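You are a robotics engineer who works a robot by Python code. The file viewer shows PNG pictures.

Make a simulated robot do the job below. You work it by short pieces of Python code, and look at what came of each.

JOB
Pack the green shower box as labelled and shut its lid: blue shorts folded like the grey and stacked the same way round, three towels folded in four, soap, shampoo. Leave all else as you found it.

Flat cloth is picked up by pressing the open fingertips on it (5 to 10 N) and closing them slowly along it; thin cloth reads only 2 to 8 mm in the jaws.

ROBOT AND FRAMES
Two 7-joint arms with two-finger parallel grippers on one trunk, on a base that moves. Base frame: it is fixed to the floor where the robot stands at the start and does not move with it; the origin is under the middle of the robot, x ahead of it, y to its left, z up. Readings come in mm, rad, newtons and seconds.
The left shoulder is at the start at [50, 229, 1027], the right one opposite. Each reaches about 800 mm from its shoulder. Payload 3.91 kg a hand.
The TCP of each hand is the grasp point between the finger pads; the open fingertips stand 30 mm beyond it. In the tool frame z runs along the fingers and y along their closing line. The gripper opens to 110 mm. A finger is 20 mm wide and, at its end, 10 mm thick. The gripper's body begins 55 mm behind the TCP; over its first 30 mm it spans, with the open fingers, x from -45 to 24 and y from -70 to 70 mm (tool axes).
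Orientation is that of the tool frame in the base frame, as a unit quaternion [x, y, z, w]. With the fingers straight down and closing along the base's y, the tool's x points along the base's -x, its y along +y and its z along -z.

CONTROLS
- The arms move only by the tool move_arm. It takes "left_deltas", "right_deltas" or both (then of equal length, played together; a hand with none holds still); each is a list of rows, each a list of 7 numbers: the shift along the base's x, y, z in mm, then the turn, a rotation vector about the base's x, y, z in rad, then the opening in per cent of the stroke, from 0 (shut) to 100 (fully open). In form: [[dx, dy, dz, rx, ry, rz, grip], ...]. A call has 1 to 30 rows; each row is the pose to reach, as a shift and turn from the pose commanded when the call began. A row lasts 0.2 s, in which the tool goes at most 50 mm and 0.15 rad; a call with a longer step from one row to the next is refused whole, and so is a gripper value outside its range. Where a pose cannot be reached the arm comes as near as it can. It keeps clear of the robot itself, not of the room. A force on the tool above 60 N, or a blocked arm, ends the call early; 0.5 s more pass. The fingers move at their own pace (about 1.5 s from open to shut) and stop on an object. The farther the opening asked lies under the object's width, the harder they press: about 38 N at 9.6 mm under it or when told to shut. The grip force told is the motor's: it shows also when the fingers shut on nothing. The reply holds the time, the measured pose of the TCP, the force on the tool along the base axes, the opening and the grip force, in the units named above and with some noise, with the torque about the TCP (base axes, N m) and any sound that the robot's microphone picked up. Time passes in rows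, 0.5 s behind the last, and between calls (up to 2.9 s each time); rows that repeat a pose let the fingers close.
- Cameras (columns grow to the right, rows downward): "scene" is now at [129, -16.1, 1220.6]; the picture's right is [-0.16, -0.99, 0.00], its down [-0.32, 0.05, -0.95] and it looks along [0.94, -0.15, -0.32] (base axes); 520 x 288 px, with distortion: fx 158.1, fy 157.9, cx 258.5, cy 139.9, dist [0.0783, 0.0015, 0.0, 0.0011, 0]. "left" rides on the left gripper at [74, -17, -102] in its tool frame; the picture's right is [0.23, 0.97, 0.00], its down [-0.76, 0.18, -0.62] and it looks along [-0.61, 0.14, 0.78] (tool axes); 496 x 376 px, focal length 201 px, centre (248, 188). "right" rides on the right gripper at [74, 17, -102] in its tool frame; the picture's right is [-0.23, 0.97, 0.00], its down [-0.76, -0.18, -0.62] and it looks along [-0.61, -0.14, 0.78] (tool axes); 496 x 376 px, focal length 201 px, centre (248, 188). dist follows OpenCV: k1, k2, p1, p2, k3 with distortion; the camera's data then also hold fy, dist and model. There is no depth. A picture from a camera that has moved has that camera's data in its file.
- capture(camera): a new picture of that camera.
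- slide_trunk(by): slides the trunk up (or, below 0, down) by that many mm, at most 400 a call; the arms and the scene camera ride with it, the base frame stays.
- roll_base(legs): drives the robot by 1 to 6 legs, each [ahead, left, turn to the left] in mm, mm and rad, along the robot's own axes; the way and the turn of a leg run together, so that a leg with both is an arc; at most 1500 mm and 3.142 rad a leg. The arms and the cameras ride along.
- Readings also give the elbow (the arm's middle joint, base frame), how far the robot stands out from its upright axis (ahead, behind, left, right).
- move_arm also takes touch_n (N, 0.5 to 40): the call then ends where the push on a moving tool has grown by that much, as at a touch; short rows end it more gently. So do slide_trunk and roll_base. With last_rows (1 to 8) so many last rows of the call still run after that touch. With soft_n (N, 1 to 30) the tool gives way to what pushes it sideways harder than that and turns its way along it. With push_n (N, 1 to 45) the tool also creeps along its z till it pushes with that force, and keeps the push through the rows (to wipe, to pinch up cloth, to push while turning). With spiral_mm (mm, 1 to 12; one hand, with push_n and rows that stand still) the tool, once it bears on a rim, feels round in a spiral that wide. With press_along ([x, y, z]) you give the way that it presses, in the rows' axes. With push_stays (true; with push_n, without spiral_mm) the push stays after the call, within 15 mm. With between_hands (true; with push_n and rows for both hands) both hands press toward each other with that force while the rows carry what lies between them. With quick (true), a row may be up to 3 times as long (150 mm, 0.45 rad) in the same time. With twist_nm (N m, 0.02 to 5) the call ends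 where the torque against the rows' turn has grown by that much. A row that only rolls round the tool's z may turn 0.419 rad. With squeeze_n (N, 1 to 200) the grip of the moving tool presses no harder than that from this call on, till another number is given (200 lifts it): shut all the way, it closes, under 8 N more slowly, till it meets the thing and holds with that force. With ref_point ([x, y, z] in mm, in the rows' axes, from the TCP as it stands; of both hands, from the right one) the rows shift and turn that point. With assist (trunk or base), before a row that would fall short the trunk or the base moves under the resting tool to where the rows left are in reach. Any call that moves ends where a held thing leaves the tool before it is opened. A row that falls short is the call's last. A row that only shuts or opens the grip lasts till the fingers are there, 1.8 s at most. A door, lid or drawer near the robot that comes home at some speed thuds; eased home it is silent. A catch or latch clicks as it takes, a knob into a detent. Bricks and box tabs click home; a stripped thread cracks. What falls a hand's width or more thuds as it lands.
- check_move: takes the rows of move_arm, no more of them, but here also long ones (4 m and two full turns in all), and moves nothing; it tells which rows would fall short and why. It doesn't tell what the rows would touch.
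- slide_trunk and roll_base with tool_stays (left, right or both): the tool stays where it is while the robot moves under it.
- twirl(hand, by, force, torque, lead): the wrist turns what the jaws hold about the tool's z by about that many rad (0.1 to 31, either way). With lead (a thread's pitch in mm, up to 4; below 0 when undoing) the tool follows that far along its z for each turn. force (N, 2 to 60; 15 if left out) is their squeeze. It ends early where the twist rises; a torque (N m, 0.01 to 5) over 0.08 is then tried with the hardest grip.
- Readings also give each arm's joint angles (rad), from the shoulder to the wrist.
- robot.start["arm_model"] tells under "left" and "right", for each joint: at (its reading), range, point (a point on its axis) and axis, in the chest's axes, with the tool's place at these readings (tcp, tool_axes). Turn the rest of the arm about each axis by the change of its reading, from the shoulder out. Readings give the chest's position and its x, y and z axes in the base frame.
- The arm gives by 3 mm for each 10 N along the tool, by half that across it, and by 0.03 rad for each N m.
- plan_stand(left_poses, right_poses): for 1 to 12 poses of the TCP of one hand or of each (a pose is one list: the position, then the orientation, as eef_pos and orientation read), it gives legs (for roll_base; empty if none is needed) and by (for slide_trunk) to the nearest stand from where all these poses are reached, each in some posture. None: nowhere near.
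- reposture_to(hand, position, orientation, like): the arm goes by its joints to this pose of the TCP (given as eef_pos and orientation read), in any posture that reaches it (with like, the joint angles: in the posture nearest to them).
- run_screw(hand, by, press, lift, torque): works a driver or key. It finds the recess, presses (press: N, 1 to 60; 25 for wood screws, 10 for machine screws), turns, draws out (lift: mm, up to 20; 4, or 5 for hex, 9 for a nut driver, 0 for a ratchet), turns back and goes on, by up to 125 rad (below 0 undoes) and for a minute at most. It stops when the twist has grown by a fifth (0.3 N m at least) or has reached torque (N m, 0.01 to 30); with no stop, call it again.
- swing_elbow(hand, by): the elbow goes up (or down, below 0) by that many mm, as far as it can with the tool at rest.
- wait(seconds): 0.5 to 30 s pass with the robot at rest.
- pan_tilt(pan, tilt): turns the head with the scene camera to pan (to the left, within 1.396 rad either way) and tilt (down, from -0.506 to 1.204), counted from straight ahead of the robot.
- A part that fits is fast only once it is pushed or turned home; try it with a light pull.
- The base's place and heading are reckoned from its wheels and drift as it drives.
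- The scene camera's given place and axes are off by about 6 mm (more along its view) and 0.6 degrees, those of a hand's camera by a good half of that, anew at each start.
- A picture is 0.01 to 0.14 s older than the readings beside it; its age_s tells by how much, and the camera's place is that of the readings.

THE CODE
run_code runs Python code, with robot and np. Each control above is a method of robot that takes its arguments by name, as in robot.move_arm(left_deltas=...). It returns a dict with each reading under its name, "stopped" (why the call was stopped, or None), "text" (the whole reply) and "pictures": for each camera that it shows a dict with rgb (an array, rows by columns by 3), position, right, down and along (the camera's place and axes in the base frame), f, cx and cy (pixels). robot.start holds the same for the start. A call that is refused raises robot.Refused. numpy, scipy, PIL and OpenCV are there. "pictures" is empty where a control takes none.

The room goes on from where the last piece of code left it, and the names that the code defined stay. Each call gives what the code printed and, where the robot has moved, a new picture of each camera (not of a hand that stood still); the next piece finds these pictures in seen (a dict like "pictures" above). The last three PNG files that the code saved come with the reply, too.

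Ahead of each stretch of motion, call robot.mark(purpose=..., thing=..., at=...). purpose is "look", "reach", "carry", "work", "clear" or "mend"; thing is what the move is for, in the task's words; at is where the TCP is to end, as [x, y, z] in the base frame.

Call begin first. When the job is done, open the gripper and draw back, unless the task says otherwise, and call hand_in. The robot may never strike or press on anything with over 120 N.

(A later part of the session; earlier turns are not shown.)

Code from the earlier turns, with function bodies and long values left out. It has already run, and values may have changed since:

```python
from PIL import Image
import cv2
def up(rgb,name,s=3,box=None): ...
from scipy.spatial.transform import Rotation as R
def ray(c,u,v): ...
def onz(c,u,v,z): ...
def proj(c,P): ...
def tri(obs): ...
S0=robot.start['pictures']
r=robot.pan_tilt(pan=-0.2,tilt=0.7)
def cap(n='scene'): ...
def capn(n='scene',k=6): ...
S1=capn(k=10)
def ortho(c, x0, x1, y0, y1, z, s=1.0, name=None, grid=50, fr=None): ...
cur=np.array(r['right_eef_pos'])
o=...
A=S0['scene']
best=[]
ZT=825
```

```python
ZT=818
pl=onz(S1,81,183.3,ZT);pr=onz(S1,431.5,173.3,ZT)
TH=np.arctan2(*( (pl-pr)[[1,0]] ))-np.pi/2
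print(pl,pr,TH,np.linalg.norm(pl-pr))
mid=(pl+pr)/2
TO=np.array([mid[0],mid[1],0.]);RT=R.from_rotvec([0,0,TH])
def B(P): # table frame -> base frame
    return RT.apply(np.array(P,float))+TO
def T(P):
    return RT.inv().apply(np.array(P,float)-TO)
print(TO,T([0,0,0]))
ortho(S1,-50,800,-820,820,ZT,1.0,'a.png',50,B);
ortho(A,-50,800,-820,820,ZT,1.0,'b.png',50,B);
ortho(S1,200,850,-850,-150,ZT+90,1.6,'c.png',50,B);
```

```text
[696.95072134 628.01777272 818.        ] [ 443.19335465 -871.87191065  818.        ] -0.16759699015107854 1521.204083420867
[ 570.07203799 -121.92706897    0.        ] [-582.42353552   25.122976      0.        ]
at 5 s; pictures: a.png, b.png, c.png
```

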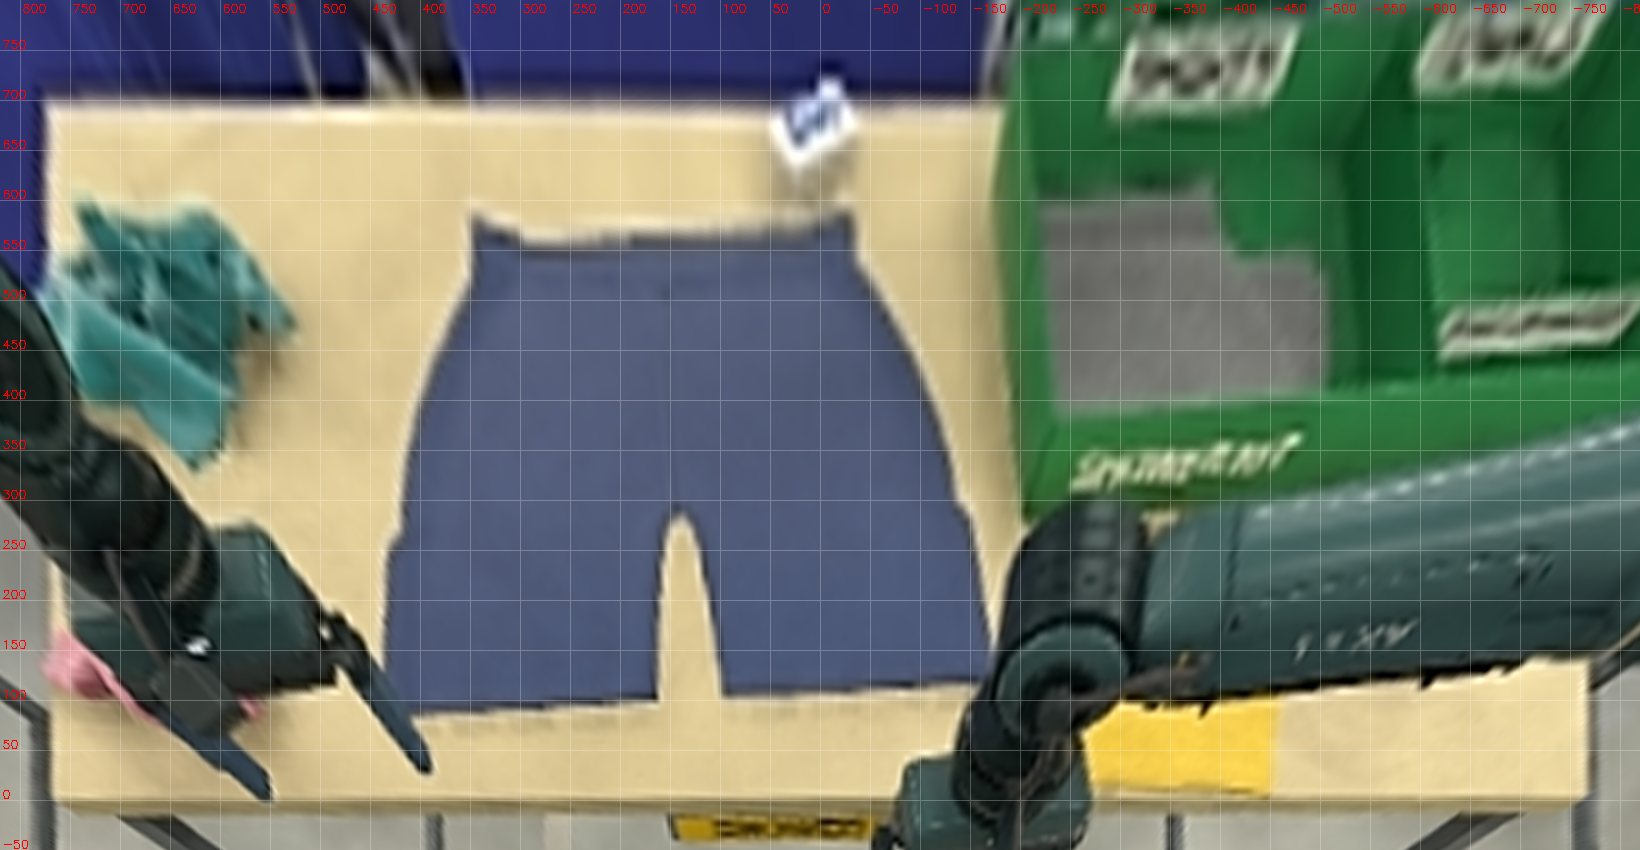

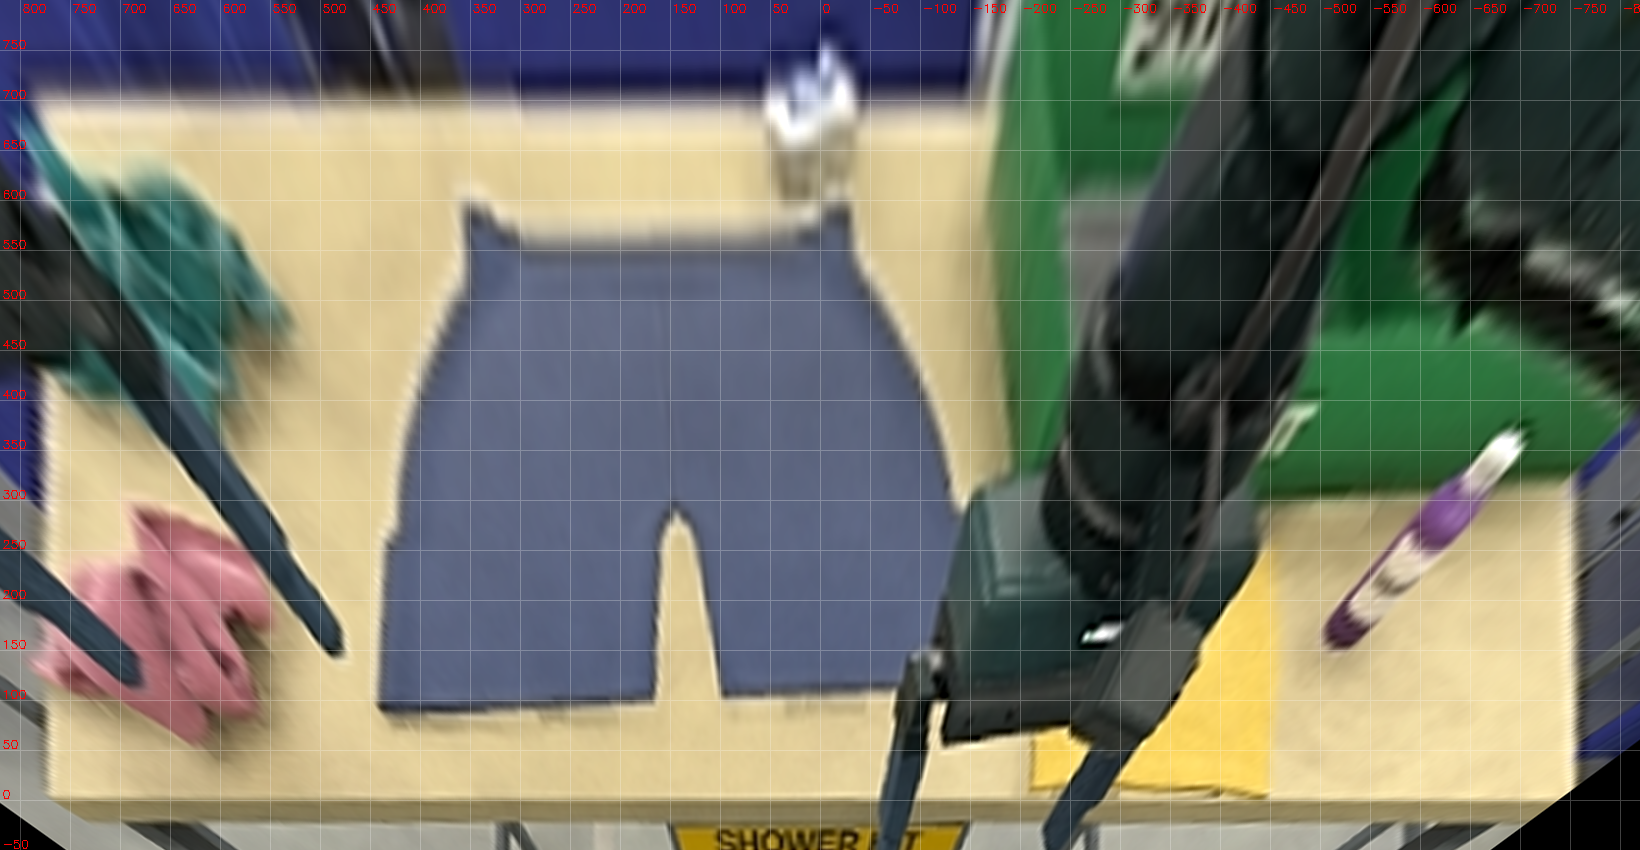

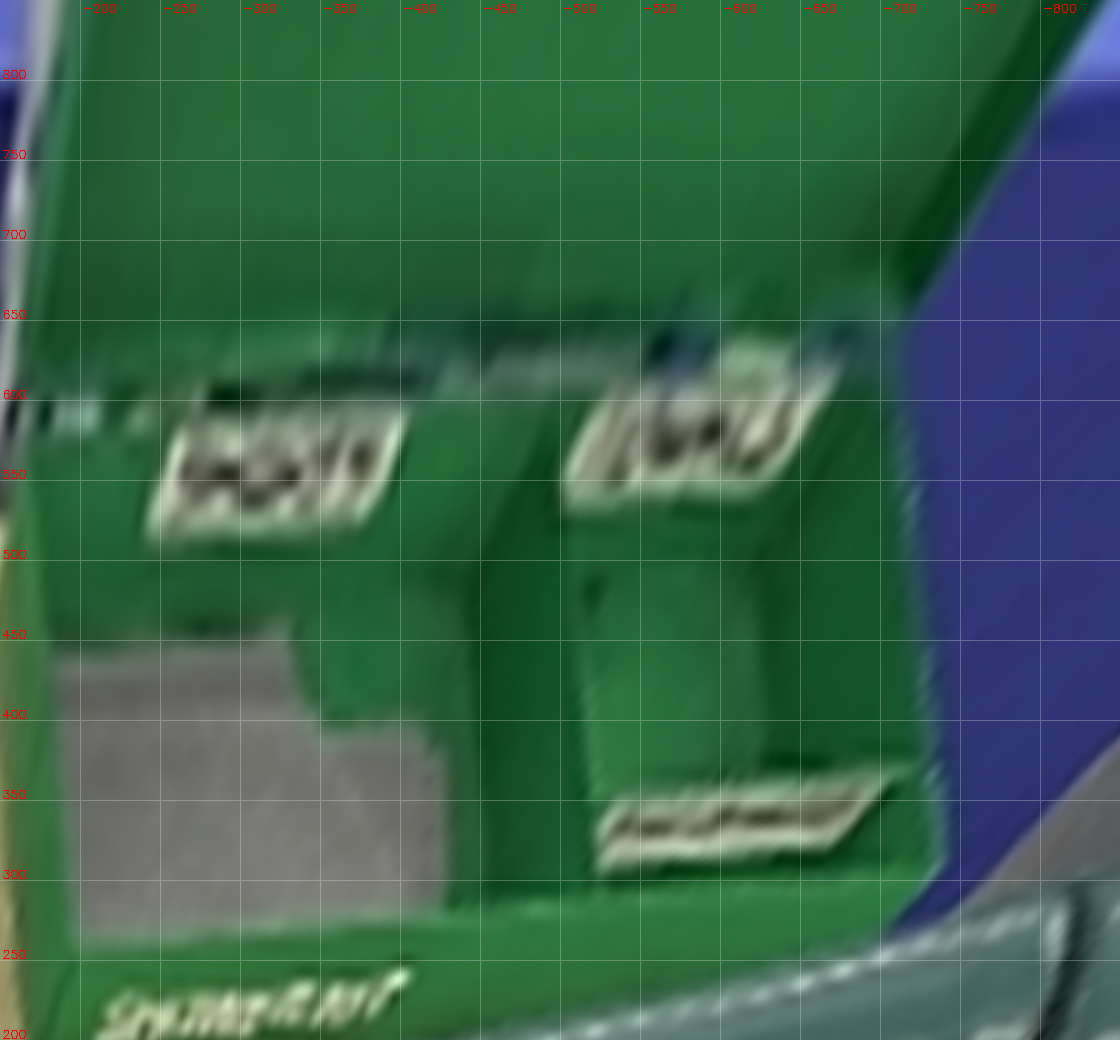

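```python
from scipy.interpolate import PchipInterpolator
from scipy.spatial.transform import Slerp
R0=R.from_quat([0,1,0,0])
ST={'r':r}
def upd(o):
    if 'left_eef_pos' in o: ST['r']=o
    return o
def ori(yaw=0,tilt=0,tdir=0):
    # table frame yaw; fingers lean by tilt toward tdir
    return RT*R.from_rotvec(tilt*np.array([np.sin(tdir),-np.cos(tdir),0]))*R.from_rotvec([0,0,yaw])*R0
def pose(h):
    o=ST['r'];return np.array(o[h+'_eef_pos'],float),R.from_quat(o[h+'_orientation'])
GR={'left':100.,'right':100.}
def brief(o=None):
    o=o or ST['r']
    s='t=%s stopped=%s'%(o.get('time_s'),o.get('stopped'))
    for h in('left','right'):
        q=RT.inv()*R.from_quat(o[h+'_orientation']);zz=q.apply([0,0,1]);yy=q.apply([0,1,0])
        s+='\n %s T%s z-axis%s yaw %.2f F%s gap %.1f gf %.1f elbowT%s j%s'%(h,T(o[h+'_eef_pos']).round(1),zz.round(2),np.arctan2(yy[1],yy[0])-np.pi/2,o[h+'_contact_force'],o[h+'_finger_gap'],o[h+'_gripper_force'],T(o[h+'_elbow']).round(),np.round(o[h+'_joint angles'],2))
    x,y,a=o['robot x, y, heading'];s+='\n base T%s %.3f chest z %.0f'%(T([x,y,0])[:2].round(1),a-TH,o['chest position'][2])
    known=('time_s','left_','right_','trunk travel','robot x','stands out','chest ','head pan')
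    ex=[l for l in o['text'].split('\n') if not l.startswith(known) or 'mean' in l]
    print(s,'\n',' | '.join(ex))
def mkrows(W,step=40,rstep=0.12,ease=True,hold=0):
    # W: {hand:[(Tpos,Rot or None,grip or None),...]} equal lengths; smooth path through the waypoints
    C={};n=len(next(iter(W.values())))
    seg=np.zeros(n)
    for h,w in W.items():
        p0,q0=pose(h);P=[p0];Q=[q0];G=[GR[h]]
        for p,q,g in w:
            P.append(P[-1] if p is None else B(p));Q.append(Q[-1] if q is None else q);G.append(G[-1] if g is None else g)
        P=np.array(P);C[h]=(P,Q,np.array(G,float),p0,q0)
        for i in range(n):
            seg[i]=max(seg[i],np.linalg.norm(P[i+1]-P[i])/step,(Q[i+1]*Q[i].inv()).magnitude()/rstep,0.3)
    t=np.r_[0,np.cumsum(seg)]
    N=int(np.ceil(t[-1]*(1.0 if not ease else 1.0)))+(1 if ease else 0)
    while True:
        w_=np.ones(N)
        if ease and N>=4: w_[0]=.55;w_[-1]=.4;w_[-2]=.85
        ts=np.cumsum(w_)/w_.sum()*t[-1];ts[-1]=t[-1]
        out={};ok=True
        for h,(P,Q,G,p0,q0) in C.items():
            pp=PchipInterpolator(t,P)(ts) if n>1 else P[0]+np.outer(ts/t[-1],P[1]-P[0])
            qq=Slerp(t,R.concatenate(Q))(np.clip(ts,0,t[-1]));gg=np.interp(ts,t,G)
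            rv=(qq*q0.inv()).as_rotvec()
            dp=np.linalg.norm(np.diff(np.vstack([p0,pp]),axis=0),axis=1).max()
            qa=R.concatenate([q0,qq]);dq=(qa[1:]*qa[:-1].inv()).magnitude().max()
            if dp>49 or dq>0.145: ok=False
            rows=np.c_[pp-p0,rv,gg].round(4).tolist()
            out[h+'_deltas']=rows+[rows[-1]]*hold
        if ok: return out
        N+=1
def chk(W,**k):
    rows=mkrows(W,**k);n=len(next(iter(rows.values())))
    if n>30:
        idx=np.unique(np.linspace(0,n-1,30).round().astype(int));rows={a:[b[i] for i in idx] for a,b in rows.items()}
    o=robot.check_move(**rows);print(n,'rows:',o['text']);return o
def go(W,step=40,rstep=0.12,ease=True,hold=0,quiet=False,**k):
    rows=mkrows(W,step,rstep,ease,hold);n=len(next(iter(rows.values())))
    parts=int(np.ceil(n/30));m=int(np.ceil(n/parts));prev={a:np.zeros(7) for a in rows}
    for i in range(0,n,m):
        part={}
        for a,b in rows.items():
            bb=np.array(b[i:i+m]);x=bb.copy();x[:,:3]-=prev[a][:3]
            x[:,3:6]=(R.from_rotvec(bb[:,3:6])*R.from_rotvec(prev[a][3:6]).inv()).as_rotvec()
            part[a]=x.round(4).tolist();prev[a]=bb[-1]
        o=upd(robot.move_arm(**part,**k))
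        for a in rows: GR[a[:-7]]=part[a][-1][6]
        if o['stopped']: break
    if not quiet: brief(o)
    return o
def basepose():
    x,y,a=ST['r']['robot x, y, heading'];return np.r_[T([x,y,0])[:2],a-TH]
def leg(fr,to):
    d=np.array(to[:2],float)-fr[:2];th=to[2]-fr[2];a=-(fr[2]+th/2)
    v=np.array([[np.cos(a),-np.sin(a)],[np.sin(a),np.cos(a)]])@d/np.sinc(th/2/np.pi)
    return [round(float(v[0]),1),round(float(v[1]),1),round(float(th),4)]
def drive(*tos,**k):
    fr=basepose();L=[]
    for to in tos: L.append(leg(fr,np.array(to,float)));fr=np.array(to,float)
    o=upd(robot.roll_base(legs=L,**k));brief(o);return o
def mark(p,thing,at): robot.mark(purpose=p,thing=thing,at=B(at).round(1).tolist())
# own kinematics
AM=robot.start['arm_model']
def fk(h,q):
    m=AM[h];Rm=np.eye(3);t=np.zeros(3);pts=[];axs=[]
    for i in range(7):
        a=np.array(m['axis'][i]);a=a/np.linalg.norm(a);p=np.array(m['point'][i])
        pts.append(Rm@p+t);axs.append(Rm@a)
        Ri=R.from_rotvec(a*(q[i]-m['at'][i])).as_matrix()
        t=Rm@(p-Ri@p)+t;Rm=Rm@Ri
    return Rm@np.array(m['tcp'])+t,Rm@np.array(m['tool_axes']).T,np.array(pts),np.array(axs)
def ik(h,Tp,Q,stand,cz,q0=None,it=150):
    Rb=R.from_rotvec([0,0,stand[2]]);p=Rb.inv().apply(np.array(Tp,float)-[stand[0],stand[1],cz]);Rt=(Rb.inv()*RT.inv()*Q).as_matrix()
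    q=np.array(ST['r'][h+'_joint angles'] if q0 is None else q0,float);rg=np.array(AM[h]['range'])
    for _ in range(it):
        x,Rm,pts,axs=fk(h,q);e=np.r_[p-x,200*R.from_matrix(Rt@Rm.T).as_rotvec()]
        if np.linalg.norm(e)<0.5:break
        J=np.vstack([np.cross(axs,x-pts).T,200*axs.T]);n=np.linalg.norm(e)
        if n>40:e=e*40/n
        dq=J.T@np.linalg.solve(J@J.T+150*np.eye(6),e)
        qn=q+dq;bad=(qn<rg[:,0]+.03)|(qn>rg[:,1]-.03)
        if bad.any():
            J[:,bad]=0;dq=J.T@np.linalg.solve(J@J.T+150*np.eye(6),e)
        q=np.clip(q+dq,rg[:,0]+.03,rg[:,1]-.03)
    x,Rm,pts,axs=fk(h,q)
    return q,np.linalg.norm(np.r_[p-x,200*R.from_matrix(Rt@Rm.T).as_rotvec()]),Rb.apply(pts)+[stand[0],stand[1],cz]
print(fk('left',r['left_joint angles'])[0]+r['chest position'],r['left_eef_pos'])
for st in [(-190,20,0),(-190,100,0),(-190,60,0)]:
    print(st,ik('right',(400,-340,1010),ori(0,0.1,0),st,1268)[:2])
for h in('left','right'):
  for d in (560,580,600,620,640): print(h,d,ik(h,(d+50,229*(1 if h=='left' else -1),850),ori(),(0,0,0),1100)[:2])
print(basepose(),leg(basepose(),np.array([-190,60,0])))
```

```text
[ 512.91287748  257.9286276  1010.61438815] [513.2, 257.9, 1010.5]
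(-190, 20, 0) (array([ 1.55858633,  0.77390188, -1.79779948,  1.09843153, -1.50240608,
        1.2619493 , -2.81840896]), np.float64(0.33621188033374894))
(-190, 100, 0) (array([ 1.49033244,  0.85760975, -1.67712043,  0.99496839, -1.57090931,
        1.28604292, -2.96066559]), np.float64(11.421809204212796))
(-190, 60, 0) (array([ 1.5525149 ,  0.80429455, -1.79753127,  1.01543005, -1.47432326,
        1.26258907, -2.93606271]), np.float64(0.08270516653245205))
left 560 (array([ 1.63316413,  0.42715757, -1.96128201,  0.93059124,  1.84076545,
       -1.31612469,  0.45757503]), np.float64(0.08494915921754592))
left 580 (array([ 1.59895959,  0.34131286, -1.94596746,  0.7415861 ,  1.86369715,
       -1.3467655 ,  0.36214579]), np.float64(0.0486583934925866))
left 600 (array([ 1.55048225,  0.21472685, -1.92735929,  0.46467876,  1.88761803,
       -1.39342416,  0.22526956]), np.float64(0.13859514242164675))
left 620 (array([ 1.51454499,  0.11771951, -1.90805101,  0.25317621,  1.88727189,
       -1.40035484,  0.12313502]), np.float64(9.267800101772805))
left 640 (array([ 1.54107894,  0.22769396, -1.86396469,  0.4825899 ,  1.80022817,
       -1.30856447,  0.24349671]), np.float64(29.834575568899343))
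right 560 (array([ 1.55070602,  0.44943695, -1.76810981,  0.9307602 , -1.46122774,
        1.39494644, -2.66817703]), np.float64(0.046371165717137716))
right 580 (array([ 1.53456478,  0.36099857, -1.75808544,  0.74682159, -1.44613809,
        1.40976679, -2.76256714]), np.float64(0.38449589178091537))
right 600 (array([ 1.51032138,  0.22523995, -1.74467966,  0.46536544, -1.42922856,
        1.43404095, -2.9060502 ]), np.float64(0.09817578287150656))
right 620 (array([ 1.47825843,  0.16784583, -1.6022884 ,  0.34943829, -1.57126857,
        1.43286557, -2.94237033]), np.float64(11.557694259805775))
right 640 (array([ 1.5094156 ,  0.18549805, -1.76310927,  0.38468465, -1.42182443,
        1.35026018, -2.94458389]), np.float64(26.469929313889562))
[-5.82707118e+02  2.67991564e+01  1.70596990e-01] [394.6, -0.4, -0.1706]
at 5 s; pictures: none, as the robot has not moved
```

```python
mark("reach","blue shorts",(170,-147,966))
drive((-200,40,0))
S2=capn(k=8)
up(S2['rgb'],'a.png',3)
ortho(S2,-50,800,-820,820,ZT,1.0,'b.png',50,B);
```

```text
t=8.2 stopped=None
 left T[ 304.3  295.8 1010.2] z-axis[-0. -0. -1.] yaw -0.00 F[0.1, -0.1, -0.2] gap 110.1 gf 0.1 elbowT[  77.  466. 1299.] j[ 1.74  0.76 -2.04  1.52  1.72 -1.23  0.71]
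 right T[ 162.2 -149.1  965.9] z-axis[-0.  0. -1.] yaw 0.00 F[0.1, 0.0, 0.0] gap 110.1 gf 0.1 elbowT[  57. -414. 1250.] j[ 1.52  0.87 -1.9   2.09 -1.79  1.26 -1.88]
 base T[-206.2   35.6] 0.003 chest z 1268
at 8 s; pictures: scene, right, left, a.png, b.png
```

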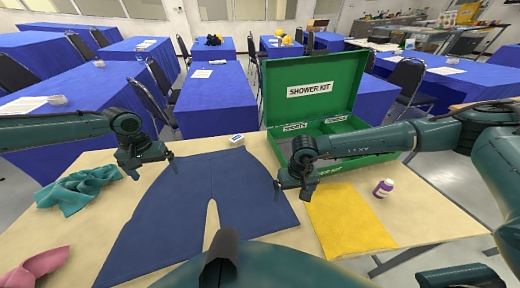

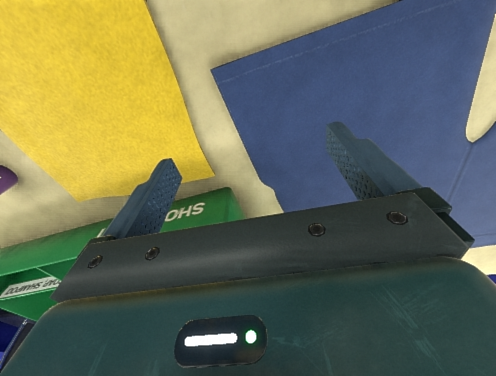

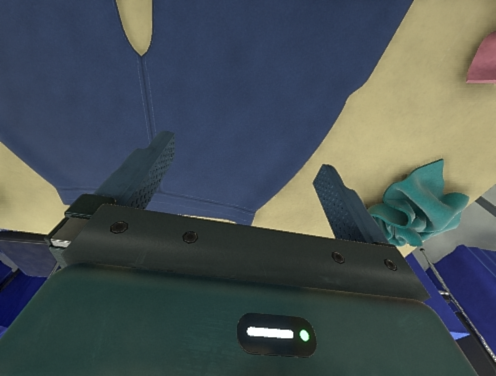

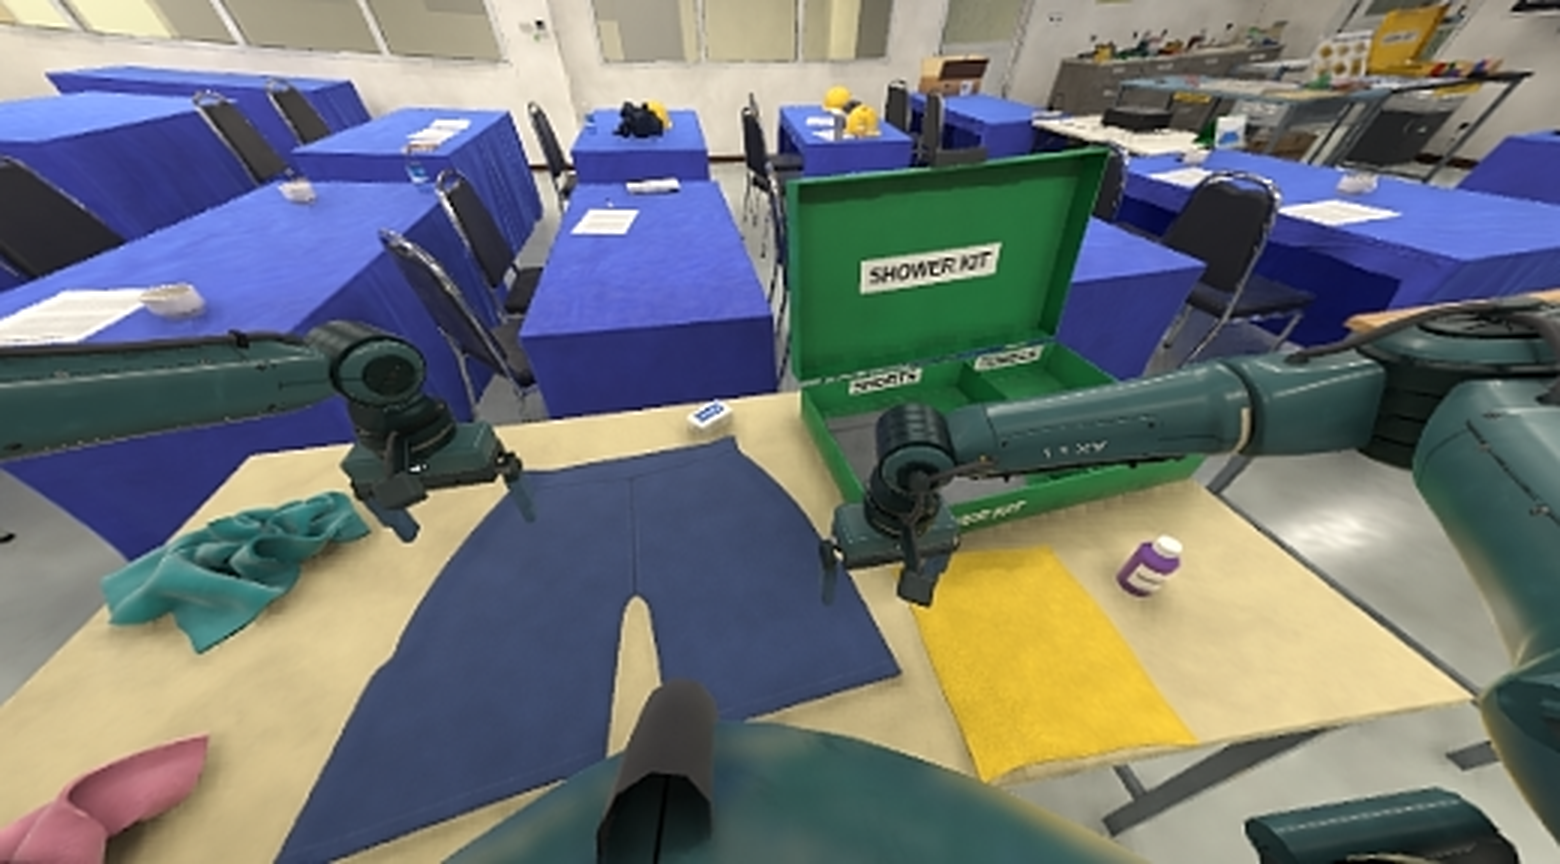

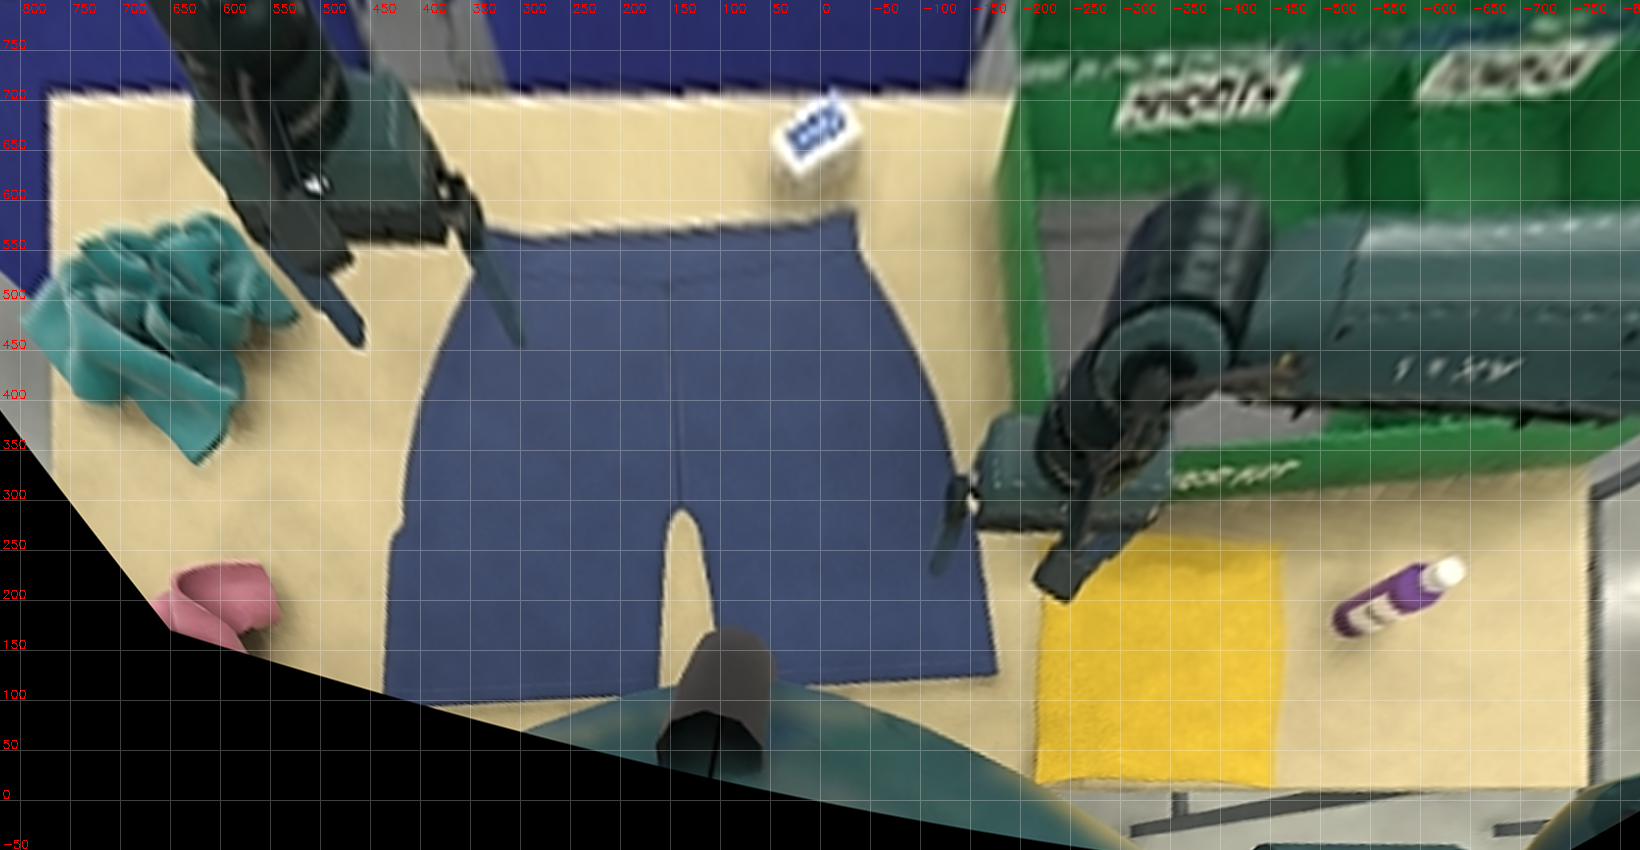

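```python
W={'right':[((390,-335,1005),ori(0,0.15,0),None)]}
chk(W)
mark("look","grey shorts",(390,-335,1005))
go(W)
C=capn('right',6)
up(np.rot90(C['rgb'],2).copy(),'a.png',3)
ortho(C,250,700,-620,-130,ZT+12,2.5,'b.png',50,B);
```

```text
9 rows: every row is in reach
t=10.4 stopped=None
 left T[ 304.3  296.  1010.7] z-axis[-0. -0. -1.] yaw -0.00 F[-0.2, 0.1, -0.3] gap 110.1 gf 0.0 elbowT[  77.  467. 1297.] j[ 1.74  0.76 -2.04  1.52  1.72 -1.23  0.71]
 right T[ 390.2 -334.3 1005.9] z-axis[ 0.15  0.   -0.99] yaw 0.00 F[-0.2, 0.1, -0.2] gap 110.1 gf 0.1 elbowT[  74. -397. 1256.] j[ 1.55  0.79 -1.79  1.08 -1.52  1.21 -2.85]
 base T[-205.8   35.6] 0.003 chest z 1266 
 right joints allow a turn about the tool's z of: [5.76, 0.0]
at 10 s; pictures: scene, right, a.png, b.png
```

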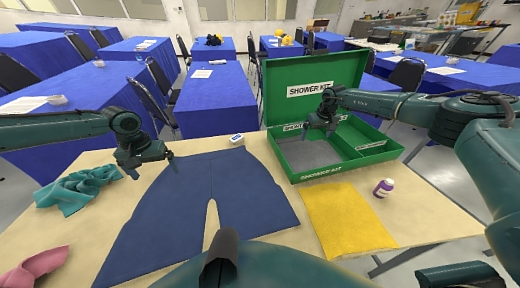

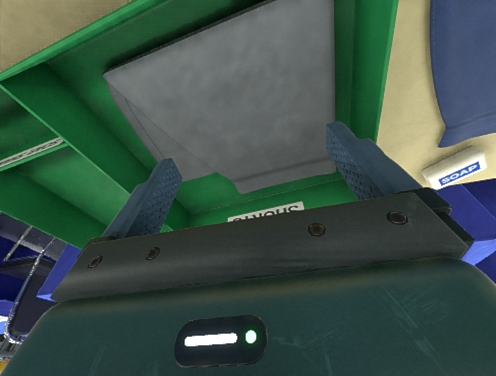

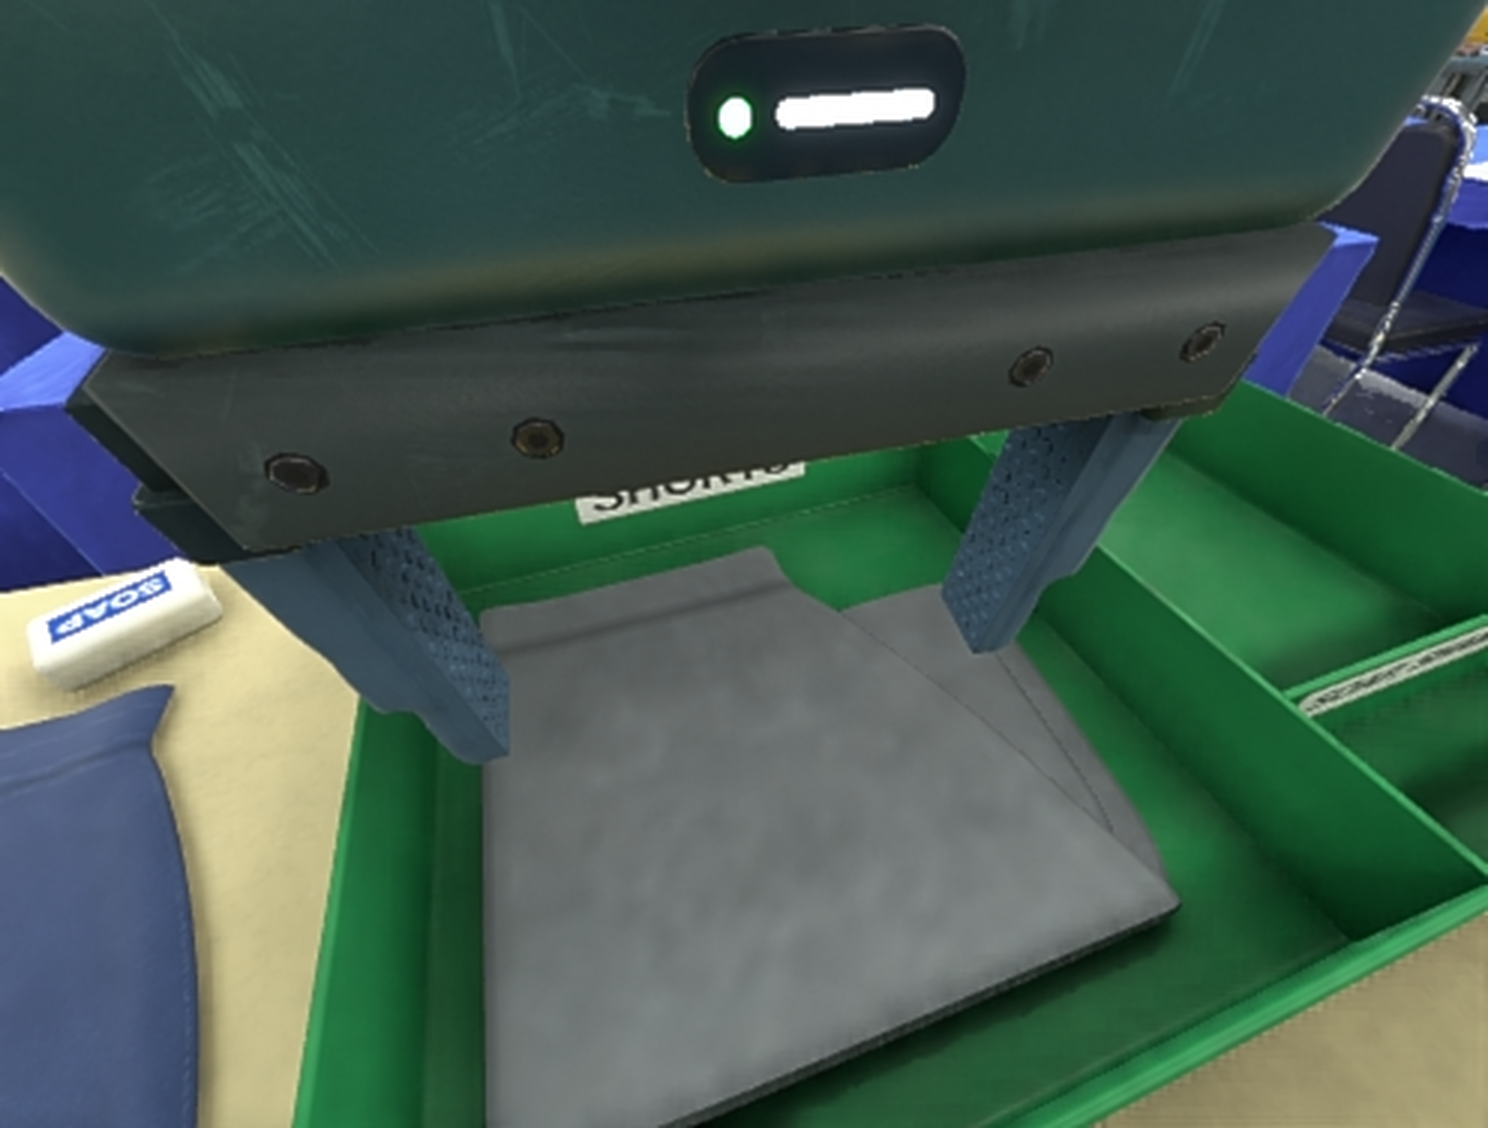

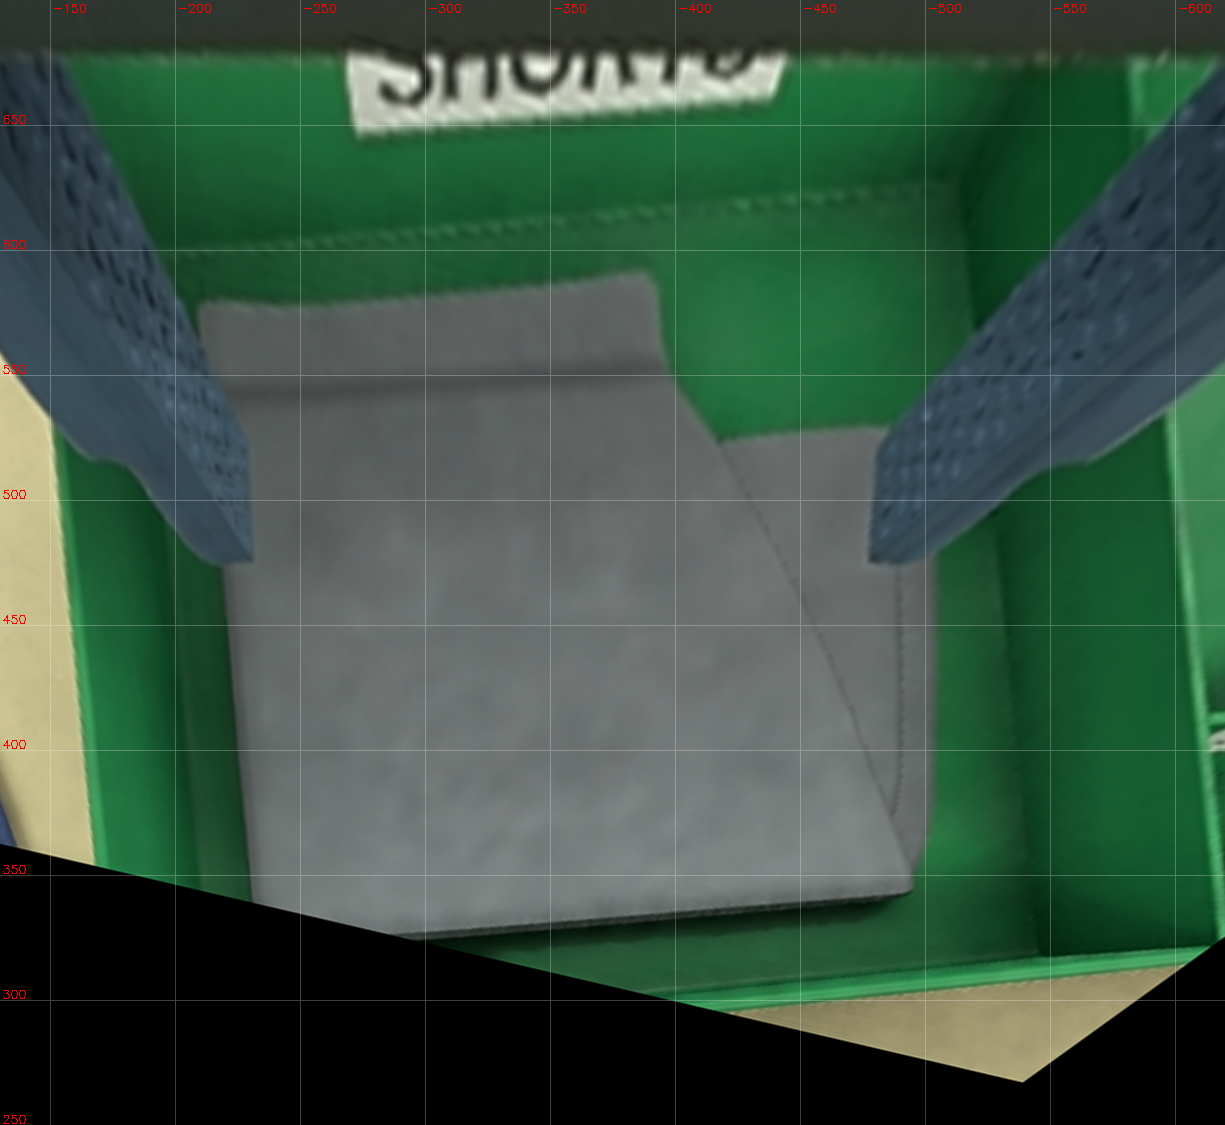

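```python
Cgrey=C
CL=capn('left',6);S3=capn(k=8)
ortho(S3,50,720,-250,500,ZT,2,'a.png',50,B);
ortho(CL,200,700,0,820,ZT,2,'b.png',50,B);
up(S3['rgb'],'c.png',9,(250,40,420,200))
for nm,p in [('FLleg',(161,240)),('FRleg',(357,232.5)),]:
    print(nm,T(onz(S1,*p,0)).round())
print(T(onz(S1,473,236,0)),T(onz(S1,30,260,0)))
```

```text
FLleg [ 51. 766.  -0.]
FRleg [  51. -779.    0.]
[   50.8898498  -1601.81759955     0.        ] [  16.44384104 1564.51543467    0.        ]
at 10 s; pictures: a.png, b.png, c.png
```

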